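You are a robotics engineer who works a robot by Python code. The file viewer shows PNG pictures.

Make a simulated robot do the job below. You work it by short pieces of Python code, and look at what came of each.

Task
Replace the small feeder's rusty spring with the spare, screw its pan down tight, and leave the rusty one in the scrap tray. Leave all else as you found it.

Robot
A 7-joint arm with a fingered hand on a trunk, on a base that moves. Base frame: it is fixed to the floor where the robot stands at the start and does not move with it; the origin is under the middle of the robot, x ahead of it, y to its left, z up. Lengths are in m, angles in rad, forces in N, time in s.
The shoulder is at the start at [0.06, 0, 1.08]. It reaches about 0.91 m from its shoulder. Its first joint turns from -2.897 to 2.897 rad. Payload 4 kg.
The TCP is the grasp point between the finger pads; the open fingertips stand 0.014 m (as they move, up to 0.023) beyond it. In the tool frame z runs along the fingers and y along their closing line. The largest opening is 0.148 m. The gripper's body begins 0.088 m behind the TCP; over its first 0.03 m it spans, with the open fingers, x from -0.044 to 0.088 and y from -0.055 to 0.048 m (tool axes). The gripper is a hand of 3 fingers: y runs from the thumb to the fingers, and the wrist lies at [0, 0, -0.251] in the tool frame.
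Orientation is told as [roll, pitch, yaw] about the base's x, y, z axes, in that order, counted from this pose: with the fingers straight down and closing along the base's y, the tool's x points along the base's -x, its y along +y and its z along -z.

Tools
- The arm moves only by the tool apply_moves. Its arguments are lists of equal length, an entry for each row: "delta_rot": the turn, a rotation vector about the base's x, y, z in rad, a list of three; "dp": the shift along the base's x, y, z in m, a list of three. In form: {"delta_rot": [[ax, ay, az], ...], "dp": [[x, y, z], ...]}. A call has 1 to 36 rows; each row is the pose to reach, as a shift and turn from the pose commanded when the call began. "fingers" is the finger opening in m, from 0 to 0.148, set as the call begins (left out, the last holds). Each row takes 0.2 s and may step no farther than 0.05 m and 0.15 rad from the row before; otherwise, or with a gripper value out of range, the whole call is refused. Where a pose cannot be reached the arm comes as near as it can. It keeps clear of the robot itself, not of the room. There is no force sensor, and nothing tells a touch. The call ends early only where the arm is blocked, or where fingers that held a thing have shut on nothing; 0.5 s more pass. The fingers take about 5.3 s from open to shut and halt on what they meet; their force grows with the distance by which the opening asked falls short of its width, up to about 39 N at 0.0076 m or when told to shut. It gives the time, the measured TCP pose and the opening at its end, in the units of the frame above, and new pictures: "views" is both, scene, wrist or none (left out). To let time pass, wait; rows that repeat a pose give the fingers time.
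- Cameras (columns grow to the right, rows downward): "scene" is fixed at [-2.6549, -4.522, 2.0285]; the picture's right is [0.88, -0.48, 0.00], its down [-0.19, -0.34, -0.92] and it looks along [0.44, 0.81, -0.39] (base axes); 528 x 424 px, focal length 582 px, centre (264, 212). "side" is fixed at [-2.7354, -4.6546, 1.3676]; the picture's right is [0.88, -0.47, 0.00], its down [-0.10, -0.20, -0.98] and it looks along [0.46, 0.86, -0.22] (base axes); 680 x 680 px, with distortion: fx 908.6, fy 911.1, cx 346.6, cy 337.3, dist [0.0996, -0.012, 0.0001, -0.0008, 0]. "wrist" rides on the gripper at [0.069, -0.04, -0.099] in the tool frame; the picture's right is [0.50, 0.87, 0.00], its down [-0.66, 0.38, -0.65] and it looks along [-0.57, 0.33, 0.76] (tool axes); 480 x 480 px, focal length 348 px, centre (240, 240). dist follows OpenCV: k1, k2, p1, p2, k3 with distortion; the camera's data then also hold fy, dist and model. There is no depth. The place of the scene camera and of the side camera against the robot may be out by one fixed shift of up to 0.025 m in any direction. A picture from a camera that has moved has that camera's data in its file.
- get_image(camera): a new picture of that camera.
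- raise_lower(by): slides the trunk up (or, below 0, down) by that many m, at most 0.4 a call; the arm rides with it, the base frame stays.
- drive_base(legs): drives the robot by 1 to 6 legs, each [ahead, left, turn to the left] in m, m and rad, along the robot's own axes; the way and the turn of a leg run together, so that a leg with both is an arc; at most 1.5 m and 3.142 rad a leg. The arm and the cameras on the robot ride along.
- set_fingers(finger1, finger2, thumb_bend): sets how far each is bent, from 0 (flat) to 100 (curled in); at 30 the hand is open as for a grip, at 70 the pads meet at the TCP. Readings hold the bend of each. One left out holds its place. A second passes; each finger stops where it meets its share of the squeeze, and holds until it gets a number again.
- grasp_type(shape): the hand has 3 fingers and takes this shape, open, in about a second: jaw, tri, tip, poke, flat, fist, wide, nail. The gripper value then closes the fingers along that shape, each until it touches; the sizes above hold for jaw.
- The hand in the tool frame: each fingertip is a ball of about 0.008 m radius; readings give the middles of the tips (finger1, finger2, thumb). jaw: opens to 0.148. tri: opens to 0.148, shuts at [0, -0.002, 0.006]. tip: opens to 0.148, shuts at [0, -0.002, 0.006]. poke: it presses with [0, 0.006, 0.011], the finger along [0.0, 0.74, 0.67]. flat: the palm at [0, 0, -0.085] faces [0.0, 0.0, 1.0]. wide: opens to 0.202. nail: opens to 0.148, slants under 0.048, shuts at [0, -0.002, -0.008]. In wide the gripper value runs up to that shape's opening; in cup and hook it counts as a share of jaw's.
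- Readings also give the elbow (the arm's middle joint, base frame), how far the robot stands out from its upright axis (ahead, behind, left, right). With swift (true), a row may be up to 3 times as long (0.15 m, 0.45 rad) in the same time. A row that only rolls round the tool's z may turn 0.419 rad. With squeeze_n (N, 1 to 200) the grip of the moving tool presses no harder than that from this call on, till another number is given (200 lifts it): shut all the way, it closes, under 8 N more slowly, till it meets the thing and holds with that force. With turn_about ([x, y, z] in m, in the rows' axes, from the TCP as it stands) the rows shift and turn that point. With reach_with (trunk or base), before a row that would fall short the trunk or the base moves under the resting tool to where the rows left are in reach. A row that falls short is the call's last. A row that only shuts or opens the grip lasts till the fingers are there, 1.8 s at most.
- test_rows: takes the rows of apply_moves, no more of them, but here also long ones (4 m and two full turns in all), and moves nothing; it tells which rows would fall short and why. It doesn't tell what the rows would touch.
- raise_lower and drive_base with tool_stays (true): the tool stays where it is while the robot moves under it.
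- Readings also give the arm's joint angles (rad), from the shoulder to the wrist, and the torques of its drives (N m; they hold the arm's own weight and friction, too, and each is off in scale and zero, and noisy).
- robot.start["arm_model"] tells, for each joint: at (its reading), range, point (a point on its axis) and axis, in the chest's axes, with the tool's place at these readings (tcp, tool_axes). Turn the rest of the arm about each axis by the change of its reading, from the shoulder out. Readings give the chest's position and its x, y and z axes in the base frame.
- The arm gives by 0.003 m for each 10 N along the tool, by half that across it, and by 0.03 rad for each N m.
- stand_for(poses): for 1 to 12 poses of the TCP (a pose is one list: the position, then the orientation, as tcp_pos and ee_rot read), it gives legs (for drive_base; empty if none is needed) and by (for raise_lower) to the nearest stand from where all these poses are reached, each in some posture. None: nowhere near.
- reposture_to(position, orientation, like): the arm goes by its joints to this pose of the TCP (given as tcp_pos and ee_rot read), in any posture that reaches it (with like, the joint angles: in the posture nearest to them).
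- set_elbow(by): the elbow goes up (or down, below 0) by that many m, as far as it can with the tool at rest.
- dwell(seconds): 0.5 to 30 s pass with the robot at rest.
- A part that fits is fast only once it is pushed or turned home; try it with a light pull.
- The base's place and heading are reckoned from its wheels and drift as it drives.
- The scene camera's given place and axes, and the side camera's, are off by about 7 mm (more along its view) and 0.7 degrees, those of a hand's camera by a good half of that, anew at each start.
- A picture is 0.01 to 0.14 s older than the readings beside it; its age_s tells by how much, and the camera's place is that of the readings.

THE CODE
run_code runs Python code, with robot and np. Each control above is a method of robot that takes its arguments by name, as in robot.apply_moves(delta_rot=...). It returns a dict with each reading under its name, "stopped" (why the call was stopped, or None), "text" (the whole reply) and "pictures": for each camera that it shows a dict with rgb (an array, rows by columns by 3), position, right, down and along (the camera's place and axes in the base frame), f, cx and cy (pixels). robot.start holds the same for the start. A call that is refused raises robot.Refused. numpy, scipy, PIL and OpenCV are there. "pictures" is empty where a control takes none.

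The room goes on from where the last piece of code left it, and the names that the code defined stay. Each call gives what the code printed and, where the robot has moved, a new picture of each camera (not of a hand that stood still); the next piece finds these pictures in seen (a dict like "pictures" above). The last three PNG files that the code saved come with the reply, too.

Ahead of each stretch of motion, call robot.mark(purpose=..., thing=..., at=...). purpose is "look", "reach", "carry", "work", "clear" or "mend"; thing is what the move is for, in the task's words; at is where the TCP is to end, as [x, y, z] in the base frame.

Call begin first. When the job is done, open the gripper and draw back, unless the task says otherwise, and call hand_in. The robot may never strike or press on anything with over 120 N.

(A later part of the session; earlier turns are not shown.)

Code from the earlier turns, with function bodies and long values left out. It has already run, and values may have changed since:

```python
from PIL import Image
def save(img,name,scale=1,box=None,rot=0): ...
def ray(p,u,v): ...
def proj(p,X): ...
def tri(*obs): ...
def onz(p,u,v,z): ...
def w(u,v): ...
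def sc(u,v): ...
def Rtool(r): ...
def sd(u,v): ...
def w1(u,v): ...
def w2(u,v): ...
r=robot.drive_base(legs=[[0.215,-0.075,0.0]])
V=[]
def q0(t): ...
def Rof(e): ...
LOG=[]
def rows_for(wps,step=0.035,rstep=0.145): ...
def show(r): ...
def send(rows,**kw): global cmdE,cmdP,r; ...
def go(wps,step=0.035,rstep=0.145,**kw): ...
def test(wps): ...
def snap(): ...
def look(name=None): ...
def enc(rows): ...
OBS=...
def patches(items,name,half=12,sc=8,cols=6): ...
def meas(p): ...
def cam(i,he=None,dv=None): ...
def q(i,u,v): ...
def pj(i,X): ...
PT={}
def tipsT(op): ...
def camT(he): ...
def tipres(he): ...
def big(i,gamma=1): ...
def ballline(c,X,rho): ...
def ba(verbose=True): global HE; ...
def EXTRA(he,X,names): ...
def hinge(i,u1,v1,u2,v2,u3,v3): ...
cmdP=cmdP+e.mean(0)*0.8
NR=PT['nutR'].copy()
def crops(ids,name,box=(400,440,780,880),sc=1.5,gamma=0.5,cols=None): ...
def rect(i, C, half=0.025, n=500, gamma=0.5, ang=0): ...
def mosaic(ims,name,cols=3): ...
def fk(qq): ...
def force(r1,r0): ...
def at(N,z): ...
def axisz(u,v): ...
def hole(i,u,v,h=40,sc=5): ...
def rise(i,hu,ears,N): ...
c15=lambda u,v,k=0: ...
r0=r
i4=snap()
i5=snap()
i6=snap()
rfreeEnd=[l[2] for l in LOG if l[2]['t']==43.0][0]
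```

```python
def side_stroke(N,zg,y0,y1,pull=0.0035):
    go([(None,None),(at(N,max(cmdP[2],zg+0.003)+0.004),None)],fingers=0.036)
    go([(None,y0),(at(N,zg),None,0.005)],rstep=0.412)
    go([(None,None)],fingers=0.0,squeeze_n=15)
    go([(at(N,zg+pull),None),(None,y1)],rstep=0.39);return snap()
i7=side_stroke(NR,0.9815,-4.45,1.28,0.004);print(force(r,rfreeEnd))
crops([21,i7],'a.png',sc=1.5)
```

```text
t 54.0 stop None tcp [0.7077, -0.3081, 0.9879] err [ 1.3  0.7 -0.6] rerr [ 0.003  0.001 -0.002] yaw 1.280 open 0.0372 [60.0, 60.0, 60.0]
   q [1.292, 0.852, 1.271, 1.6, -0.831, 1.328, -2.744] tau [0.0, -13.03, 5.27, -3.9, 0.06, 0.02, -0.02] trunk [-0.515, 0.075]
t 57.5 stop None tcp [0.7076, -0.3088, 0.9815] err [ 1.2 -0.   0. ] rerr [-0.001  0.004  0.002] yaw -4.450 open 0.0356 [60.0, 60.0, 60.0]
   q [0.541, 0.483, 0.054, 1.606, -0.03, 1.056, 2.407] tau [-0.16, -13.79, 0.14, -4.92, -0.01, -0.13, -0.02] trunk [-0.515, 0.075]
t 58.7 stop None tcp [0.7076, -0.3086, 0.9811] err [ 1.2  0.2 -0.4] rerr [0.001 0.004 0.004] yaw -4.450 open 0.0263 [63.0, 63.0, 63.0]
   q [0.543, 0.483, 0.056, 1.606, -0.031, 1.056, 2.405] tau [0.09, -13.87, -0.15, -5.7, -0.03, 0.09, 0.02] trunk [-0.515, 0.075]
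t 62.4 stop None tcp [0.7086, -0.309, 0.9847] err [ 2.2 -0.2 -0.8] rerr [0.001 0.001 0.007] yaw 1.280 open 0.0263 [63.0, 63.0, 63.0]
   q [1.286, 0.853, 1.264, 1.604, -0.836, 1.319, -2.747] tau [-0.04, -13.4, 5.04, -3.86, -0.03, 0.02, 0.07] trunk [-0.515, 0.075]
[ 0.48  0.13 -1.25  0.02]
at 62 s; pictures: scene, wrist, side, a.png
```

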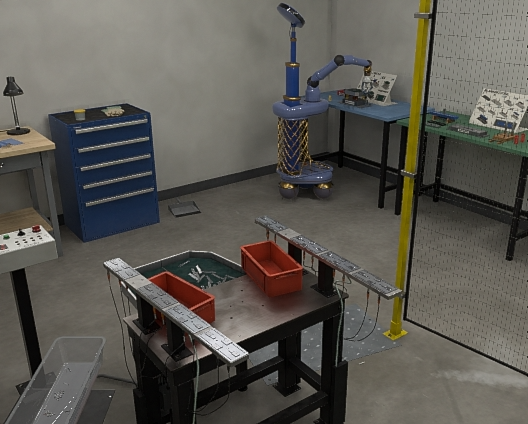

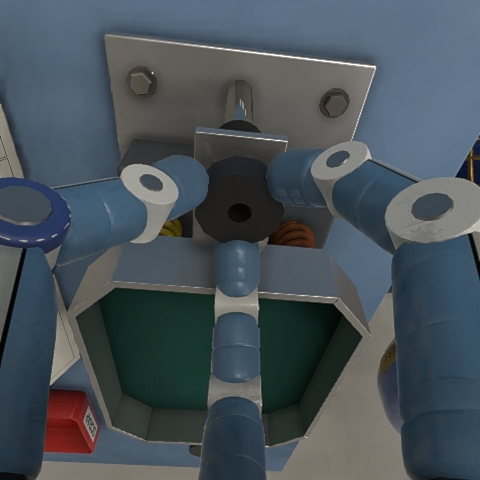

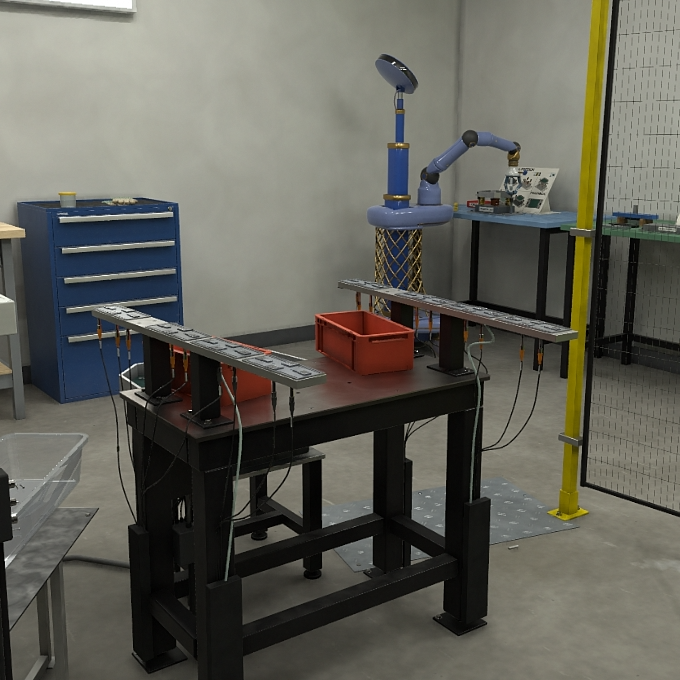

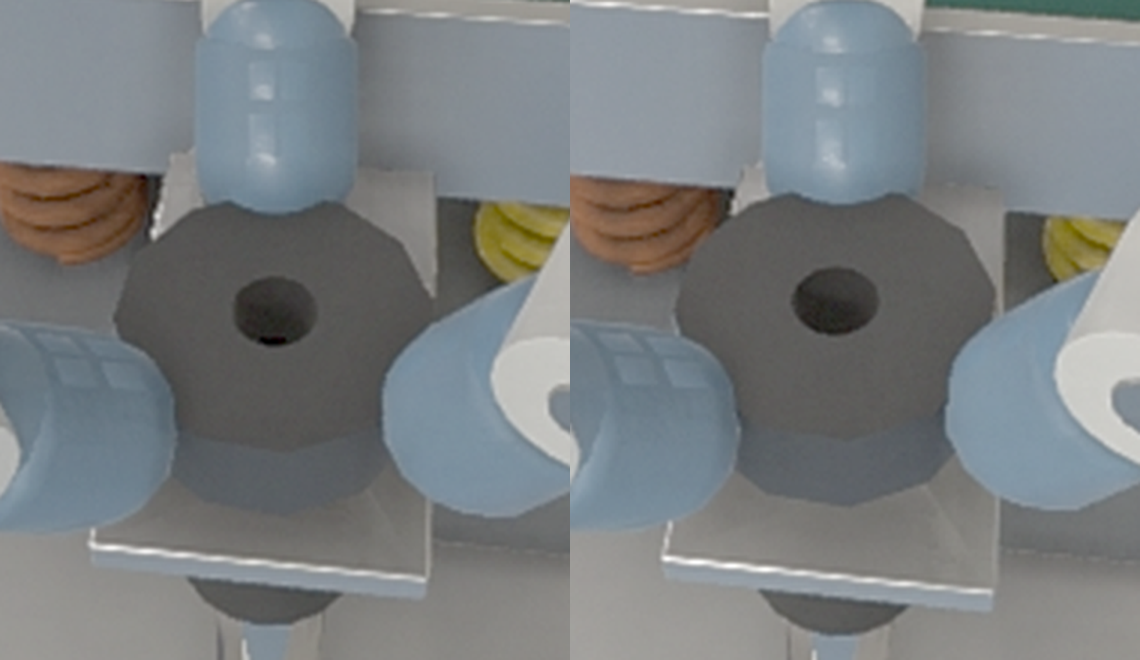

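```python
print(22,rise(22,c15(835,300,1),{'eFR':c15(662,558,1),'eBR':c15(995,593,1)},NR),axisz(*c15(835,300,1)))
PR=np.array([0.65,-0.44])
robot.mark(purpose='carry',thing="small feeder's right pan nut",at=[*PR,0.875])
go([(at(NR,0.990),None,0.003)]);F=force(r,rfreeEnd);print(F)
assert F[2]>-5
go([(at(NR,1.025),None,0.008)]);look('a.png')
```

```text
22 (array([-1.01, -0.23,  9.6 ]), array([ 0.9, -0.3,  0. ])) [0.9 1.6 2. ]
t 63.2 stop None tcp [0.7083, -0.3088, 0.9899] err [ 1.9 -0.  -0.1] rerr [-0.001 -0.001  0.002] yaw 1.280 open 0.0251 [63.0, 62.0, 63.0]
   q [1.286, 0.846, 1.265, 1.597, -0.829, 1.326, -2.747] tau [0.14, -13.29, 5.34, -3.88, 0.09, 0.05, 0.03] trunk [-0.515, 0.075]
[ 0.67 -0.27 -1.63 -0.02]
t 64.5 stop None tcp [0.7078, -0.3091, 1.0239] err [ 1.4 -0.3 -1.1] rerr [-0.001 -0.001  0.002] yaw 1.280 open 0.0252 [63.0, 62.0, 63.0]
   q [1.292, 0.805, 1.299, 1.541, -0.784, 1.396, -2.78] tau [-0.36, -12.39, 4.98, -4.14, 0.06, 0.04, 0.01] trunk [-0.515, 0.075]
view 23
at 65 s; pictures: scene, wrist, side, a.png
```

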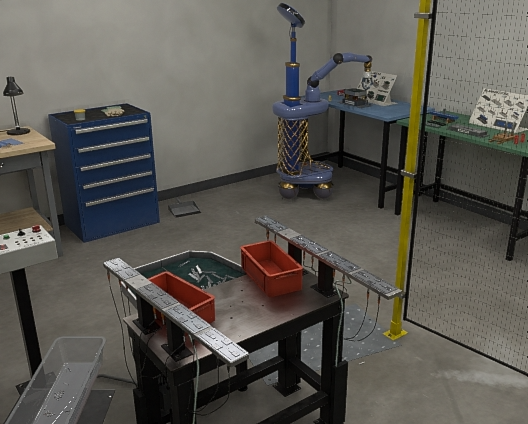

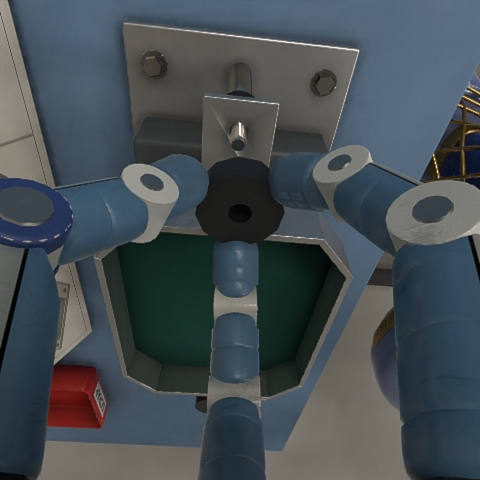

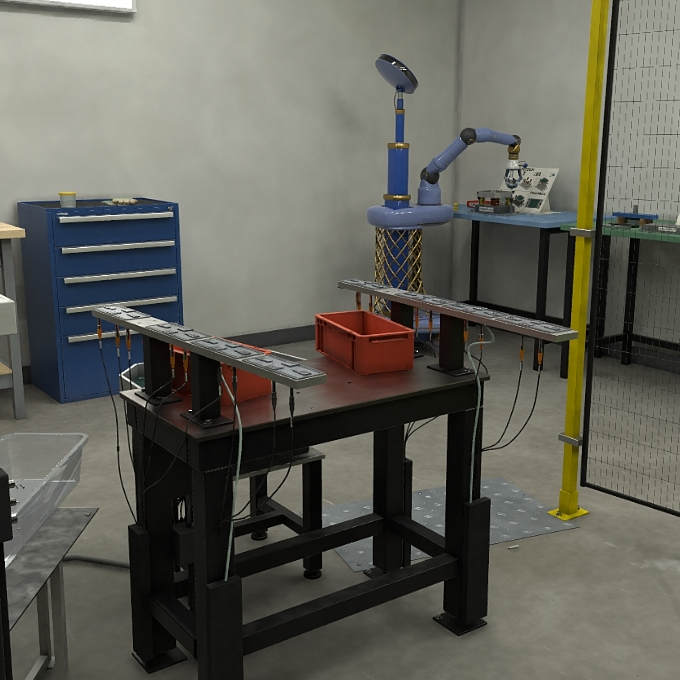

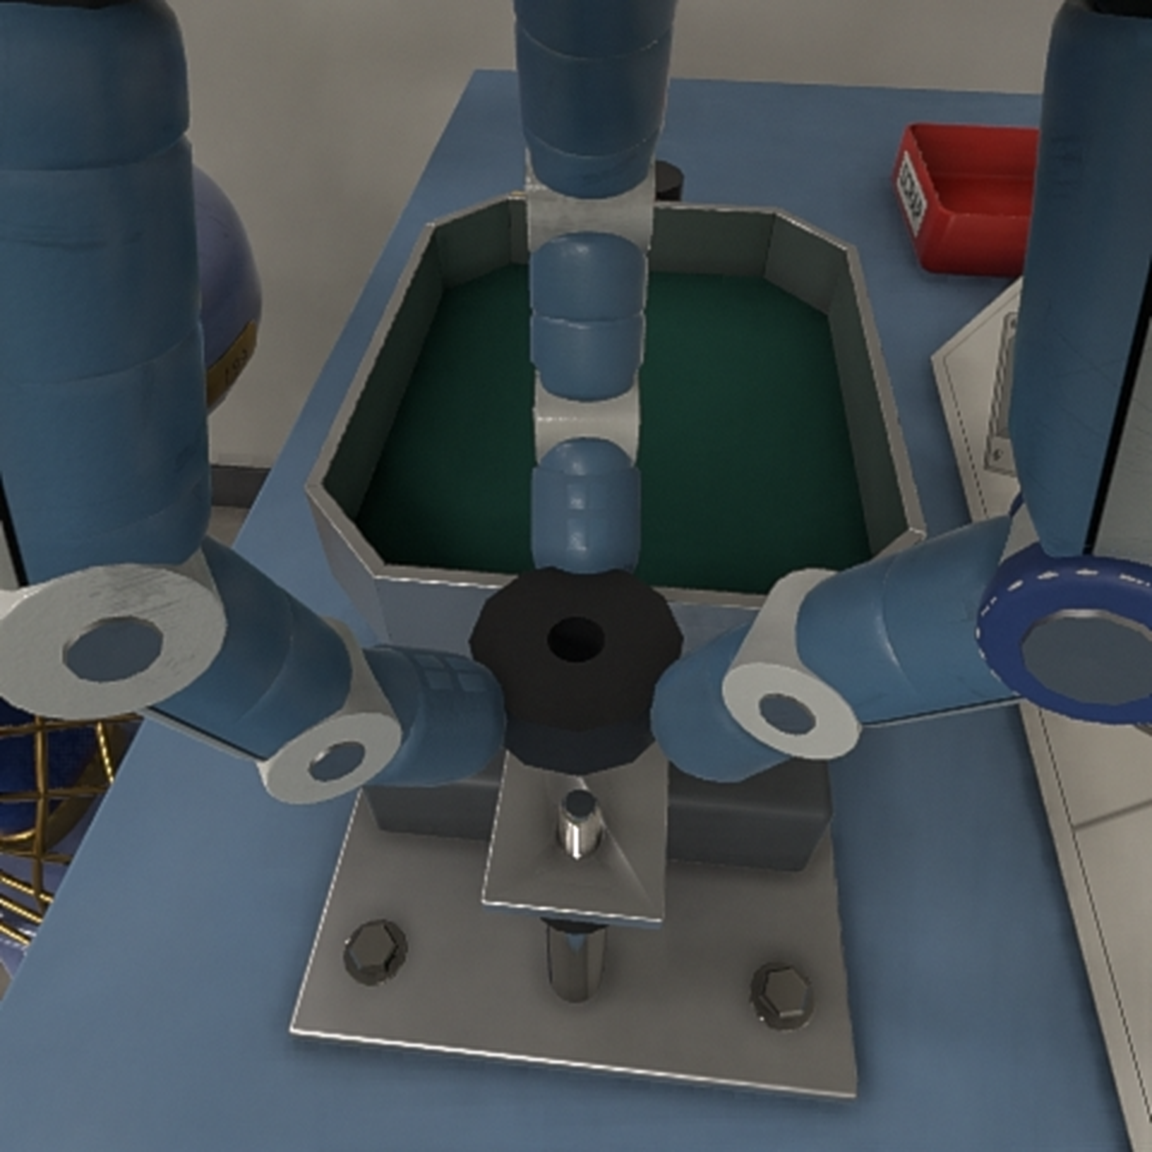

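```python
big(23,0.7).crop((460,740,700,960)).resize((960,880),Image.LANCZOS).save('a.png')
OBS[23]={'plFR':(290,1030),'plBR':(857,1097),'bFR':(372,945),'bBR':(786,992),'p1':(511,193),'p2':(428,225),'p3':(306,487),'p4':(372,579),'p6':(927,533),'p7':(858,246),'p8':(779,208),'eFR':(482,903),'eBR':(664,920),'studR':(579.5,804)}
go([([0.675,-0.385,1.012],0.4),([*PR,0.96],-0.45),([*PR,0.886],-1.3)]);r0=r;look('b.png')
patches([(23,k,*uv) for k,uv in OBS[23].items()],'c.png')
ba()
```

```text
t 68.8 stop None tcp [0.651, -0.4402, 0.8855] err [ 1.  -0.2 -0.5] rerr [-0.004 -0.     0.003] yaw -1.300 open 0.0262 [63.0, 63.0, 63.0]
   q [1.196, 0.794, 0.621, 1.555, -0.536, 0.963, -0.672] tau [-0.26, -15.97, 2.81, -4.35, -0.02, -0.06, 0.04] trunk [-0.515, 0.075]
view 24
cost 29.207111027749544 241 HE [ -3.6   5.8   2.7   4.6 -10.1   3.6  -0.5] sd [0.6 0.6 0.8 1.7 1.6 3.9 1.9]
bBR [ 0.7662 -0.3016  0.8658] [0.6 0.6 1.9] [1, 0, 1, 1, 1]
bFR [ 0.6469 -0.3166  0.8649] [0.5 0.4 1.7] [0, 1, 1, 1, 0]
card [ 0.866  -0.3719  0.8552] [1.4 1.1 2.3] [2, 1, 1, 0]
eBR [ 0.7262 -0.3219  0.9553] [0.4 0.4 1.2] [4, 1, 0, 0, 0, 1]
eFR [ 0.691  -0.3266  0.9553] [0.4 0.4 1.2] [3, 1, 1, 0, 1]
nutL [ 0.6716 -0.0393  0.9747] [1.2 1.4 1.2] [0, 2, 0]
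nutR [ 0.7065 -0.3089  0.9738] [0.3 0.3 1. ] [0, 0, 0, 1, 0, 0, 0]
p1 [ 0.6285 -0.0882  0.983 ] [1.1 1.3 1. ] [1, 2, 0, 2]
p2 [ 0.608  -0.1178  0.9832] [1.1 1.3 1. ] [1, 2, 0, 1]
p3 [ 0.6246 -0.2504  0.983 ] [0.6 0.5 1. ] [2, 3, 1, 2, 2, 1]
p4 [ 0.6514 -0.2732  0.9825] [0.5 0.4 1. ] [2, 0, 1, 1, 2, 2, 3]
p5 [ 0.7505 -0.2602  0.9828] [0.6 0.6 1.1] [3, 1, 1, 0]
p6 [ 0.7708 -0.2308  0.9827] [0.7 1.2 1.2] [1, 3, 0, 0]
p7 [ 0.7531 -0.0983  0.9835] [1.1 2.  1.2] [2, 1, 1]
p8 [ 0.7251 -0.0768  0.9836] [1.1 2.  1.2] [1, 1, 1]
plBR [ 0.7883 -0.3212  0.8577] [0.7 0.6 1.6] [2, 1, 1, 1, 1]
plFL [ 0.59   -0.0267  0.8575] [1.6 2.  1.6] [1, 1]
plFR [ 0.6311 -0.342   0.8575] [0.5 0.4 1.6] [3, 1, 1, 1, 2, 1, 1]
0 [ 6.3 -2.2 -0.   0.6 -0.2 -4. ]
1 [-0.1 -0.1 -0.  -0.4 -0.1  0.1]
2 [-0.5  0.2  0.3 -0.7  0.1  0. ]
3 [ 0.3 -0.1 -0.1  0.1 -0.1  0.1]
4 [-0.5  0.5  0.   0.2  0.1 -0. ]
5 [ 0.5 -0.4 -0.1  0.1  0.1 -0.3]
6 [-0.2  0.   0.   0.   0.2 -0.1]
23 [ 0.1  0.2  0.2 -0.3 -0.1  0.3]
at 69 s; pictures: scene, wrist, side, a.png, b.png, c.png
```

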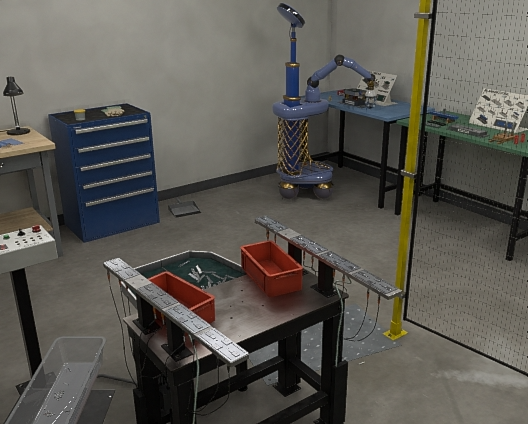

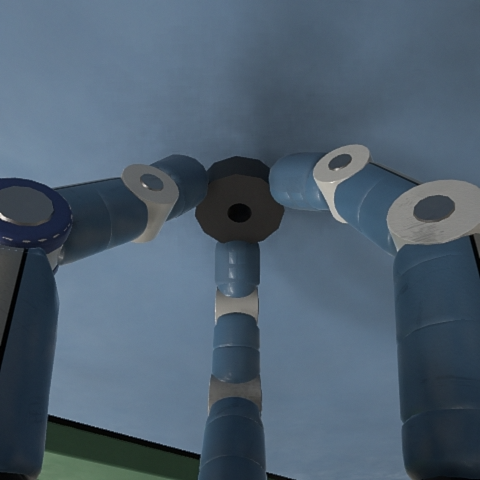

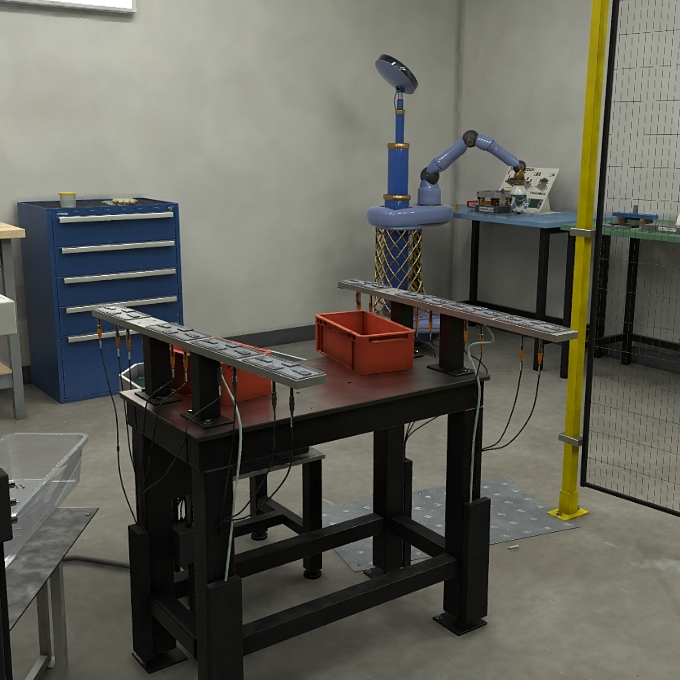

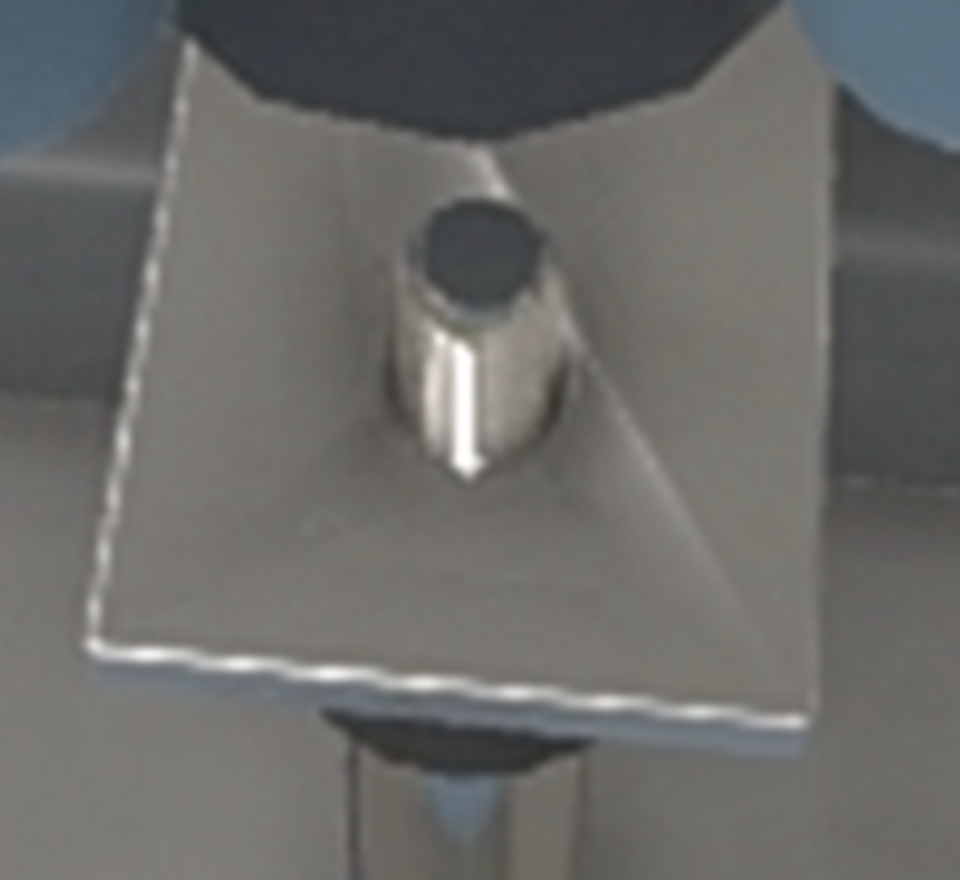

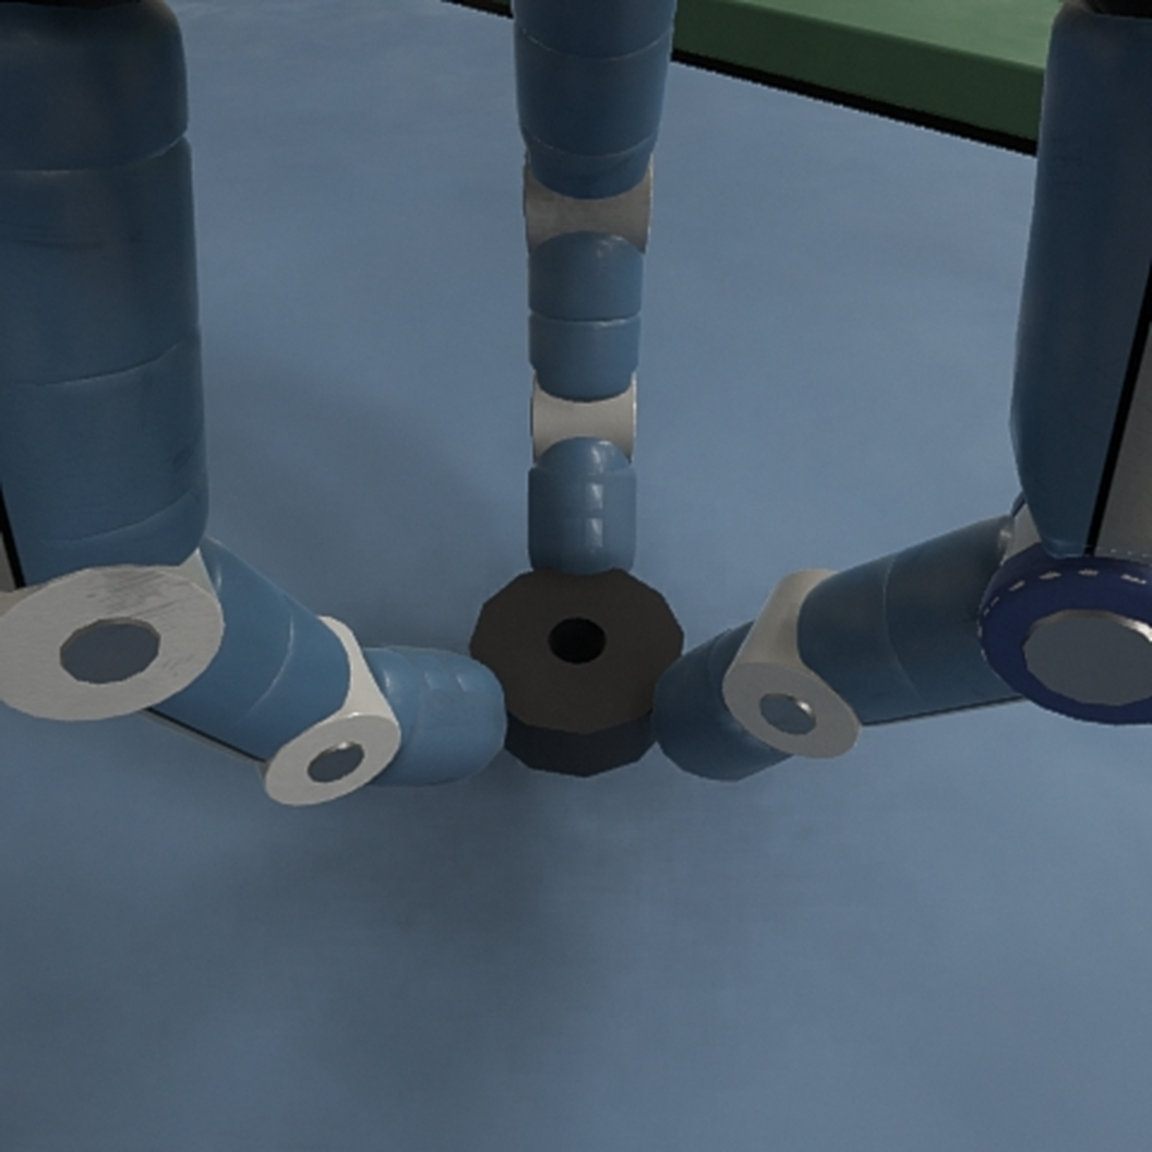

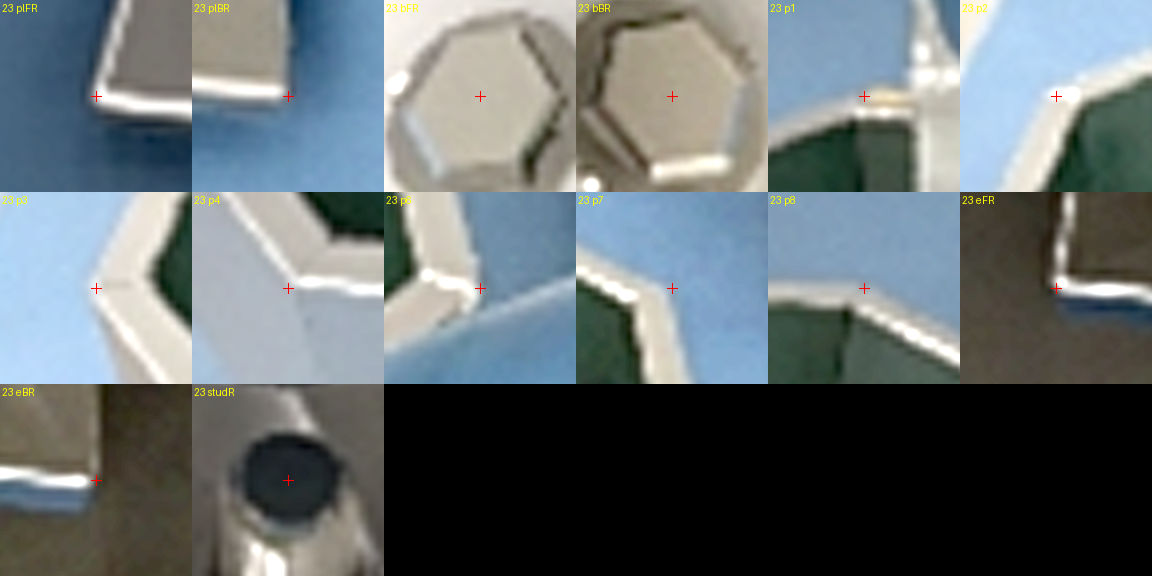

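```python
def touch(z1,zmin,ref,thr=2.5,dz=0.002,step=0.005):
    go([(at(cmdP,z1),None,step)]);F=force(r,ref);print('F',F)
    while F[2]<thr and cmdP[2]-dz>zmin-1e-6:
        go([(at(cmdP,cmdP[2]-dz),None)]);F=force(r,ref);print('F',F)
    return F[2]>=thr
ok=touch(0.874,0.866,r0);print(ok);i=snap();crops([24,i],'a.png')
```

```text
t 69.7 stop None tcp [0.6515, -0.4407, 0.8733] err [ 1.5 -0.7 -0.7] rerr [-0.004 -0.     0.005] yaw -1.300 open 0.0262 [63.0, 63.0, 63.0]
   q [1.187, 0.812, 0.609, 1.56, -0.546, 0.941, -0.667] tau [0.02, -15.89, 2.99, -3.98, 0.0, -0.05, 0.04] trunk [-0.515, 0.075]
F [ 0.06 -0.17  0.26 -0.  ]
t 70.4 stop None tcp [0.6519, -0.4411, 0.8738] err [ 1.9 -1.1  1.8] rerr [-0.007  0.001  0.006] yaw -1.300 open 0.0262 [63.0, 63.0, 63.0]
   q [1.187, 0.813, 0.607, 1.56, -0.548, 0.937, -0.667] tau [-0.26, -15.09, 2.86, -4.31, 0.0, -0.09, 0.04] trunk [-0.515, 0.075]
F [-0.24 -0.    1.38  0.  ]
t 70.9 stop None tcp [0.6506, -0.4397, 0.8716] err [0.6 0.3 1.6] rerr [-0.007  0.001  0.006] yaw -1.300 open 0.0262 [63.0, 63.0, 63.0]
   q [1.185, 0.815, 0.607, 1.56, -0.548, 0.935, -0.665] tau [-0.09, -14.39, 2.61, -3.46, 0.06, -0.09, 0.01] trunk [-0.515, 0.075]
F [-0.2  -0.26  3.2  -0.03]
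True
at 71 s; pictures: scene, wrist, side, a.png
```

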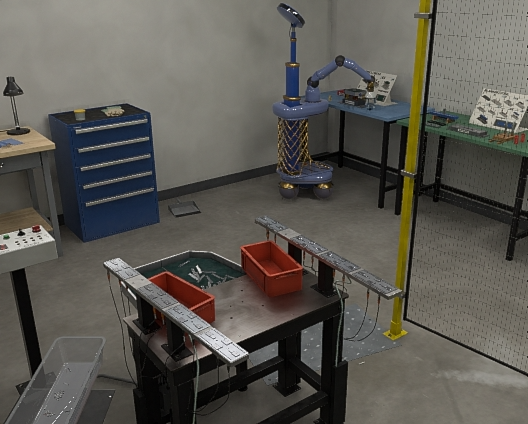

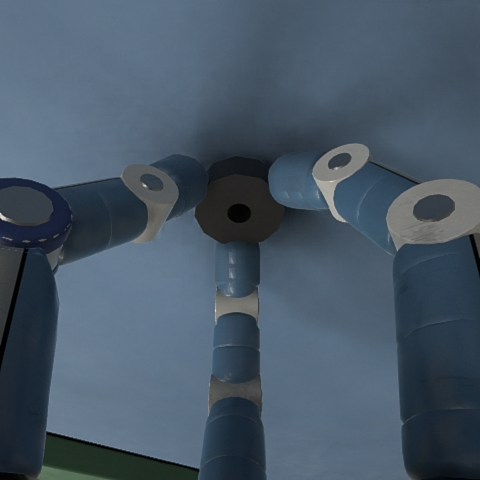

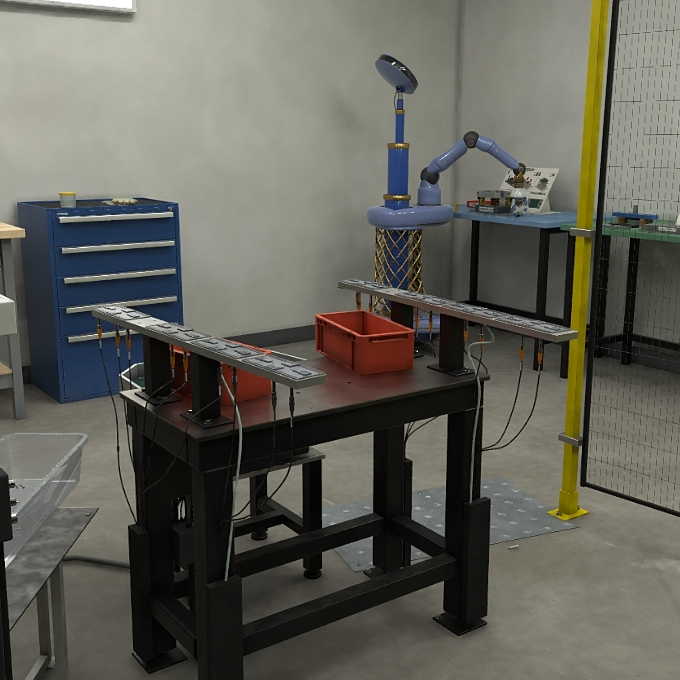

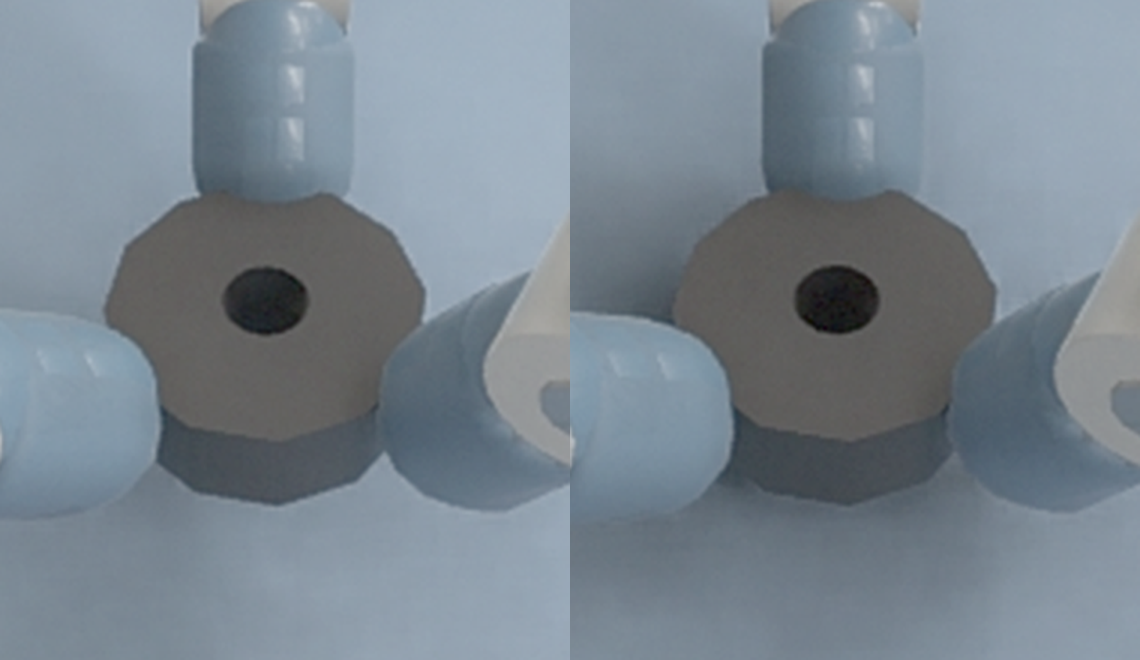

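```python
ZT=0.8525
robot.mark(purpose='clear',thing="small feeder's right pan nut",at=[*PR,0.90])
go([(at(cmdP,0.872),None),(None,None),(None,None),(at(PR,0.90),None,0.014)],fingers=0.042);iR=snap()
NL=PT['nutL'].copy()
robot.mark(purpose='reach',thing="small feeder's left pan nut",at=at(NL,0.9765))
go([([0.652,-0.43,0.99],-1.5),([0.656,-0.37,1.04],-1.65),(at(NL,1.04),-2.3)],step=0.04);look('a.png')
go([(at(NL,1.002),-3.38)],fingers=0.038);look('b.png')
crops([iR],'c.png')
```

```text
t 72.2 stop None tcp [0.6514, -0.4413, 0.9016] err [ 1.4 -1.3  1.6] rerr [-0.008 -0.001  0.006] yaw -1.300 open 0.0418 [59.0, 58.0, 59.0]
   q [1.197, 0.768, 0.628, 1.543, -0.513, 0.995, -0.689] tau [-0.16, -14.6, 2.81, -4.65, 0.09, 0.09, -0.02] trunk [-0.515, 0.075]
t 75.5 stop None tcp [0.6718, -0.0401, 1.0414] err [ 0.2 -0.8  1.4] rerr [-0.008  0.     0.   ] yaw -2.300 open 0.0418 [59.0, 59.0, 59.0]
   q [0.635, 0.223, 0.829, 1.881, -0.19, 1.117, 1.002] tau [0.17, -7.89, 1.21, -4.94, 0.11, -0.1, 0.04] trunk [-0.515, 0.075]
view 27
t 77.4 stop None tcp [0.6738, -0.0392, 1.0013] err [ 2.2  0.1 -0.7] rerr [ 0.002  0.005 -0.004] yaw -3.380 open 0.0376 [60.0, 60.0, 60.0]
   q [0.443, 0.246, 0.606, 1.948, -0.162, 1.0, 2.054] tau [-0.02, -9.33, 1.01, -4.76, 0.09, -0.12, -0.02] trunk [-0.515, 0.075]
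view 28
at 77 s; pictures: scene, wrist, side, a.png, b.png, c.png
```

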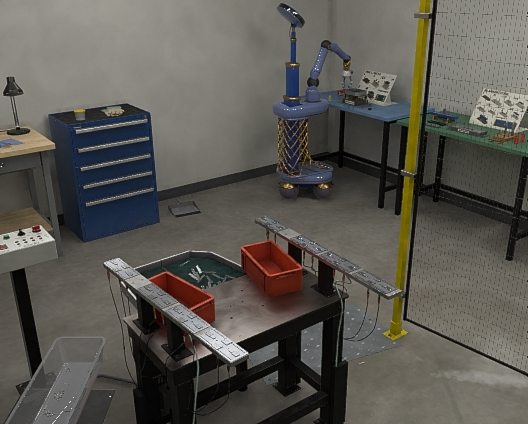

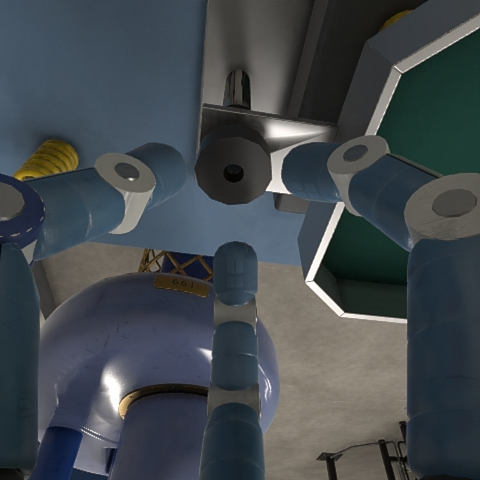

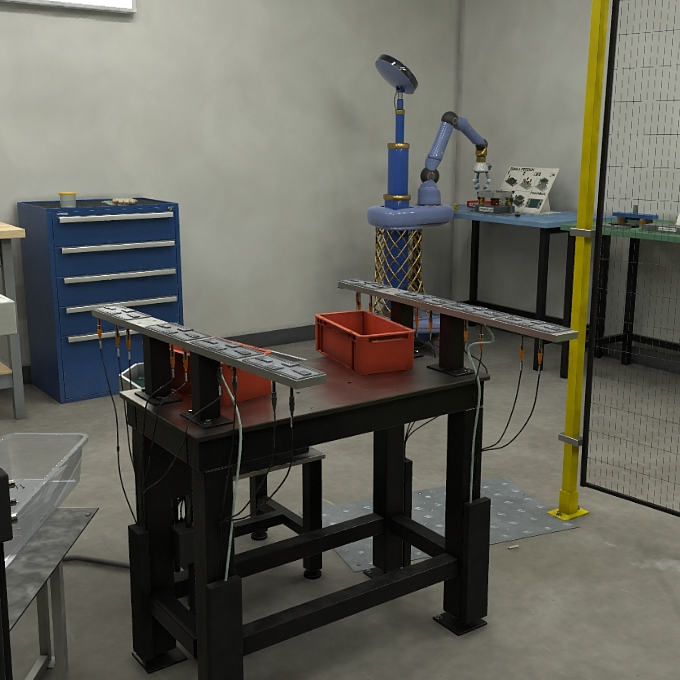

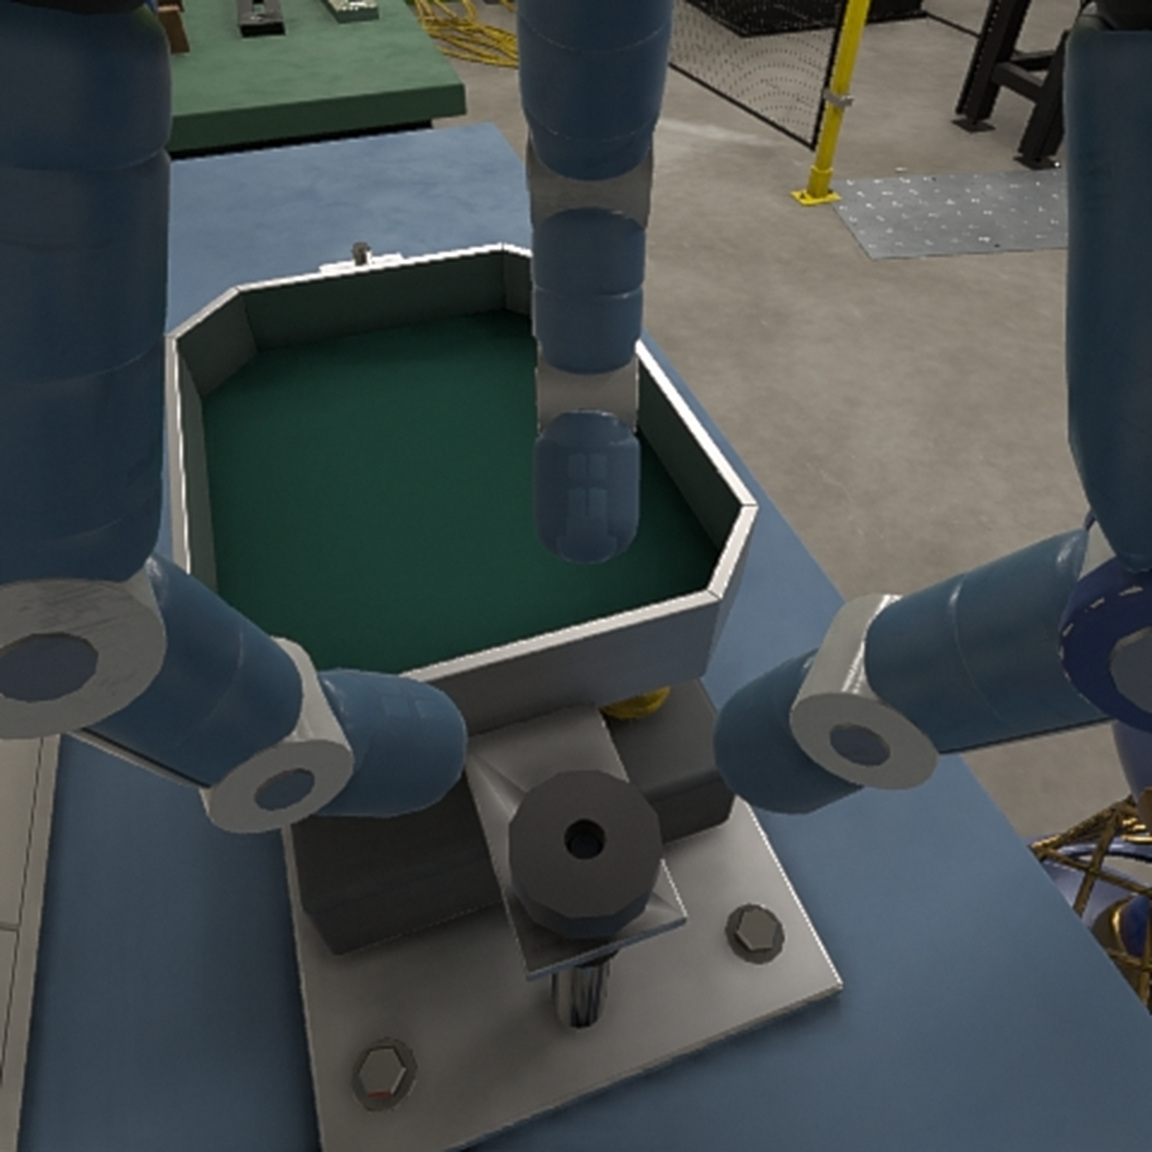

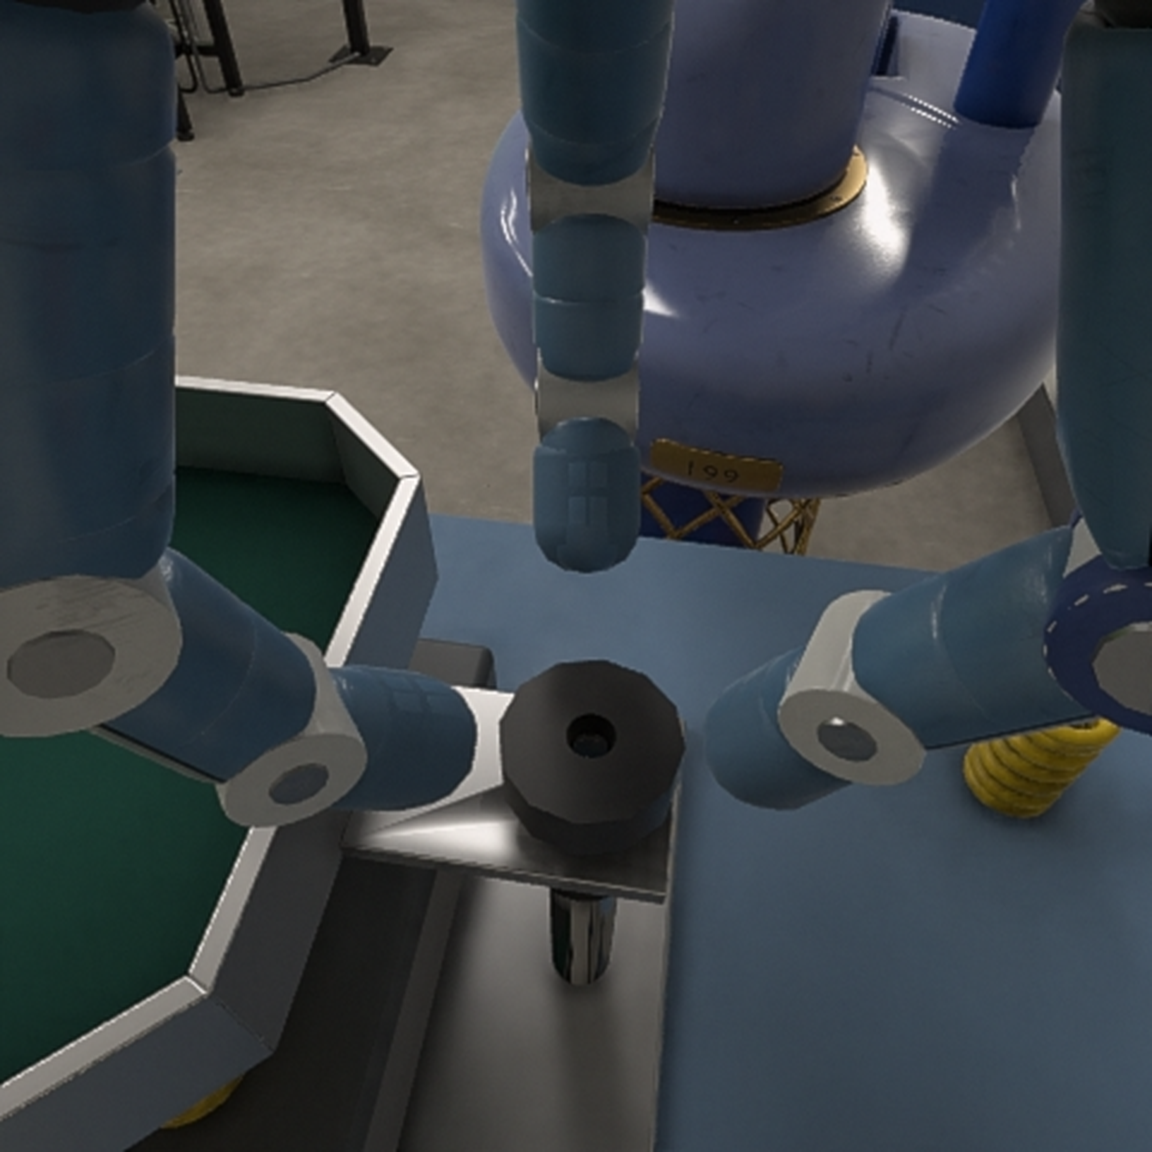

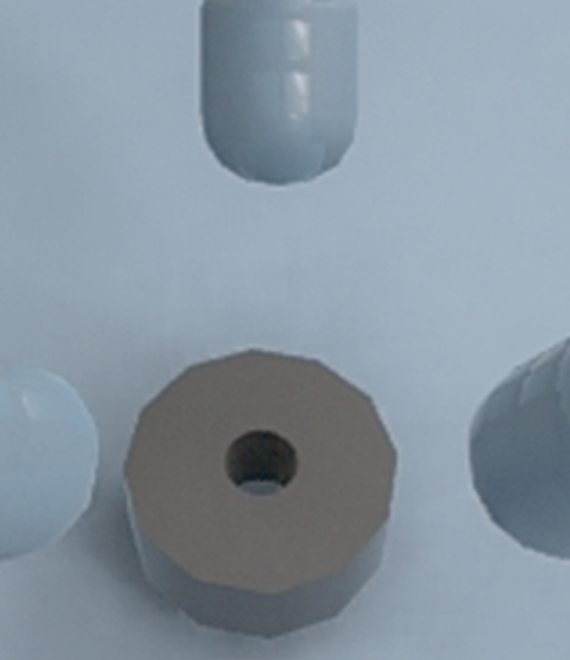

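```python
OBS[23].update(p4=(374,578),p7=(855,246),studR=(580.3,803.3),eBR=(662.5,920),p6=(926,534))
OBS[27]={'nutL':(584.5,839),'plFL':(843,986),'bFL':(757,929),'bBL':(381,1071),'p1':(722,599),'p2':(757,505),'p4':(501,243),'p5':(237,286),'p6':(167,336),'eFL':(686,918),'eBL':(529,975),'studR':(361,245),'eBR':(319,266),'eFR':(400,254)}
OBS[28]={'nutL':(590.5,735),'p1':(419,474),'p2':(336,391),'p8':(207,993),'eBL':(665,893)}
patches([(i,k,*uv) for i in (27,28) for k,uv in OBS[i].items()],'c.png')
ba()
NUTR_T=onz(*q(iR,*c15(261,462)),ZT+0.0185);print(NUTR_T)
print([np.round((cam(i)['tp']-V[i]['cmd'][0])*1e3,1) for i in (27,28)],axisz(590.5,735))
```

```text
cost 37.66511582914795 287 HE [-3.9  6.2  3.   4.9 -9.7  5.6 -2.7] sd [0.5 0.5 0.8 1.3 1.4 2.2 2.6]
bBR [ 0.7662 -0.3017  0.8658] [0.5 0.5 1.6] [1, 0, 1, 1, 0]
bFR [ 0.647  -0.3165  0.8648] [0.5 0.4 1.4] [0, 1, 1, 1, 0]
card [ 0.8661 -0.3722  0.855 ] [1.3 0.9 2.1] [1, 1, 1, 0]
eBL [ 0.6874 -0.0209  0.9555] [0.6 0.5 1.4] [0, 0]
eBR [ 0.7262 -0.322   0.9556] [0.4 0.3 1. ] [4, 1, 0, 0, 0, 1, 1]
eFR [ 0.6911 -0.3266  0.9554] [0.4 0.4 1. ] [2, 1, 1, 0, 1, 1]
nutL [ 0.6722 -0.0387  0.9744] [0.6 0.5 0.9] [0, 2, 1, 0, 0]
nutR [ 0.7065 -0.3089  0.9739] [0.3 0.3 0.9] [0, 0, 0, 1, 0, 0, 0]
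p1 [ 0.6282 -0.0873  0.9829] [0.6 0.5 0.9] [2, 2, 0, 3, 2, 0]
p2 [ 0.6078 -0.1165  0.9829] [0.5 0.6 0.9] [3, 2, 1, 1, 0, 2]
p3 [ 0.6248 -0.2503  0.983 ] [0.4 0.4 0.9] [3, 2, 1, 2, 2, 1]
p4 [ 0.6517 -0.2732  0.9826] [0.4 0.3 0.9] [2, 1, 1, 1, 1, 1, 1, 4]
p5 [ 0.7504 -0.2604  0.9829] [0.4 0.5 0.9] [4, 1, 1, 0, 3]
p6 [ 0.7706 -0.2316  0.9831] [0.5 0.6 0.9] [3, 2, 1, 0, 2]
p7 [ 0.7532 -0.0983  0.9834] [0.7 1.8 1.2] [2, 1, 1]
p8 [ 0.7266 -0.0746  0.9827] [0.6 0.6 0.9] [2, 4, 2, 1]
plBR [ 0.7884 -0.3214  0.8575] [0.6 0.5 1.3] [2, 1, 1, 1, 1]
plFL [ 0.5905 -0.0259  0.8573] [0.8 0.7 1.3] [1, 0, 0]
plFR [ 0.6311 -0.3419  0.8573] [0.5 0.4 1.2] [3, 1, 1, 1, 2, 1, 1]
studR [ 0.7065 -0.3087  0.9699] [0.4 0.4 1. ] [0, 0]
0 [ 6.  -1.9  0.   0.5 -0.3 -2.9]
1 [-0.2  0.   0.1 -0.2 -0.   0.4]
2 [-0.4  0.2  0.1 -0.9  0.3 -0.2]
3 [ 0.3 -0.1 -0.1  0.  -0.1  0. ]
4 [-0.5  0.5 -0.1  0.2  0.1 -0. ]
5 [ 0.6 -0.4 -0.2 -0.   0.1 -0.4]
6 [-0.1  0.   0.1  0.1  0.2 -0.1]
23 [ 0.3  0.1  0.3 -0.1 -0.   0. ]
27 [ 0.2 -0.1 -0.1  0.1  0.  -0. ]
28 [-0.5 -0.  -0.1  0.1 -0.1  0.1]
[ 0.65208167 -0.43858307  0.871     ]
[array([ 0.5, -0.8,  0.8]), array([ 0.2, -0.4, -0.3])] [-0.3 -0.7 28.5]
at 77 s; pictures: c.png
```

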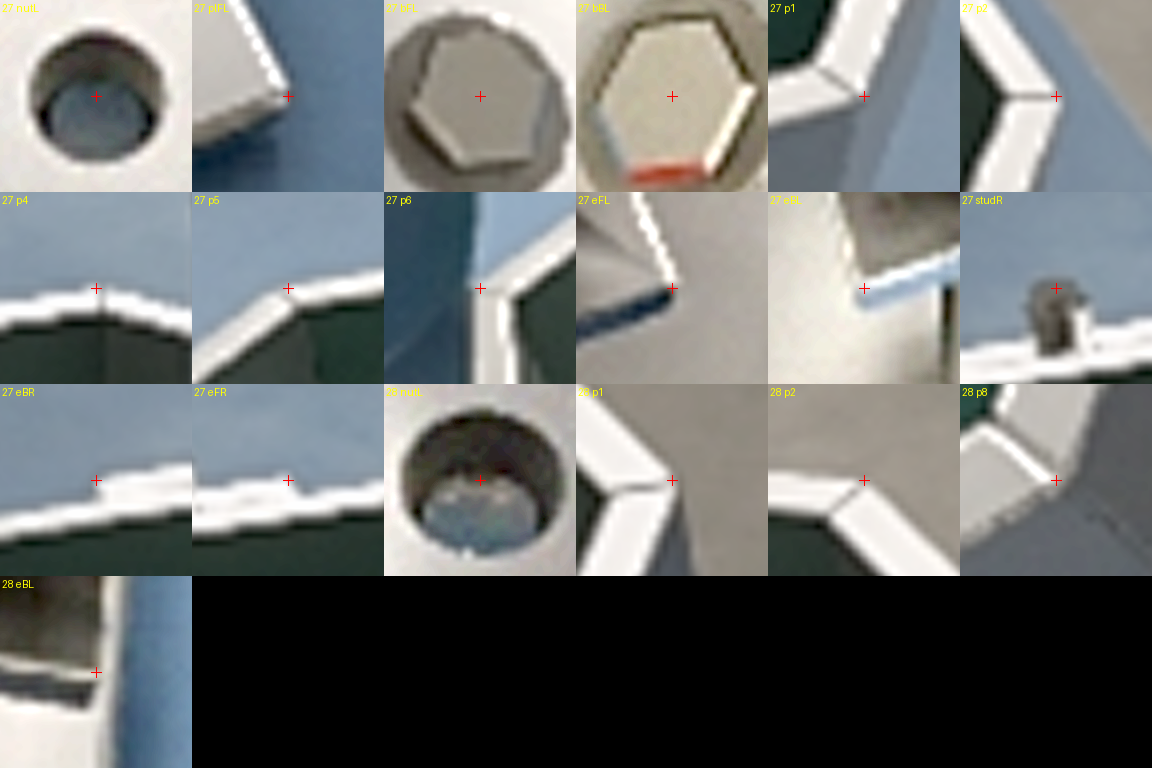

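```python
cmdP=cmdP+[0.0006,-0.0004,0]
NL=PT['nutL'].copy();NL[2]=0.974;PT['eFL']=onz(*q(27,*OBS[27]['eFL']),0.9555)
go([(at(NL,0.9765),None,0.009)]);rL0=r
robot.mark(purpose='work',thing="small feeder's left pan nut",at=at(NL,0.985))
go([(None,None)],fingers=0.0,squeeze_n=30);a=snap()
go([(None,-2.60)],rstep=0.13);b=snap()
go([(None,None),(None,None),(at(NL,0.991),None,0.009)],fingers=0.034)
go([(None,-3.1),(None,None),(None,None),(at(NL,0.980),None,0.004)],rstep=0.26,fingers=0.025);print(force(r,rL0))
go([(None,1.85)],rstep=0.385);c=snap()
crops([a,b,c],'a.png');mosaic([rect(i,NL) for i in (a,b,c)],'b.png')
```

```text
t 78.5 stop None tcp [0.6735, -0.0368, 0.9777] err [1.3 1.9 1.2] rerr [0.002 0.003 0.002] yaw -3.380 open 0.0376 [60.0, 60.0, 60.0]
   q [0.419, 0.288, 0.59, 1.981, -0.195, 0.932, 2.084] tau [-0.35, -8.68, 0.8, -4.58, -0.02, -0.12, 0.07] trunk [-0.515, 0.075]
t 80.3 stop None tcp [0.6713, -0.0372, 0.9761] err [-0.9  1.5 -0.4] rerr [0.001 0.004 0.003] yaw -3.380 open 0.027 [63.0, 63.0, 63.0]
   q [0.417, 0.29, 0.59, 1.983, -0.197, 0.93, 2.084] tau [0.04, -11.34, 1.22, -6.57, 0.16, -0.13, 0.01] trunk [-0.515, 0.075]
t 81.9 stop None tcp [0.6709, -0.0373, 0.9761] err [-1.3  1.4 -0.4] rerr [0.001 0.009 0.006] yaw -2.600 open 0.0268 [64.0, 63.0, 63.0]
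   q [0.555, 0.326, 0.759, 1.981, -0.274, 0.946, 1.374] tau [1.2, -10.72, 1.24, -7.73, -0.59, -0.61, -0.01] trunk [-0.515, 0.075]
t 84.4 stop None tcp [0.6721, -0.0398, 0.9927] err [-0.1 -1.1  1.7] rerr [-0.     0.006 -0.   ] yaw -2.600 open 0.0326 [61.0, 61.0, 61.0]
   q [0.569, 0.298, 0.766, 1.96, -0.246, 0.983, 1.349] tau [-0.23, -8.29, 1.28, -4.68, 0.06, -0.1, 0.03] trunk [-0.515, 0.075]
t 86.3 stop None tcp [0.6725, -0.0378, 0.9831] err [0.3 0.9 3.1] rerr [-0.002  0.001  0.001] yaw -3.100 open 0.026 [64.0, 64.0, 63.0]
   q [0.508, 0.297, 0.696, 1.977, -0.234, 0.948, 1.84] tau [0.11, -5.98, 0.85, -2.79, 0.23, -0.16, -0.01] trunk [-0.515, 0.075]
[ 0.12 -0.99  7.2  -0.07]
t 89.3 stop None tcp [0.6721, -0.0374, 0.9816] err [-0.1  1.3  1.6] rerr [-0.003 -0.001 -0.   ] yaw 1.850 open 0.0257 [62.0, 62.0, 63.0]
   q [0.981, 0.998, 1.648, 1.979, -1.014, 1.415, -2.44] tau [-0.89, -9.49, 5.63, -2.38, 0.14, -0.25, 0.0] trunk [-0.515, 0.075]
at 89 s; pictures: scene, wrist, side, a.png, b.png
```

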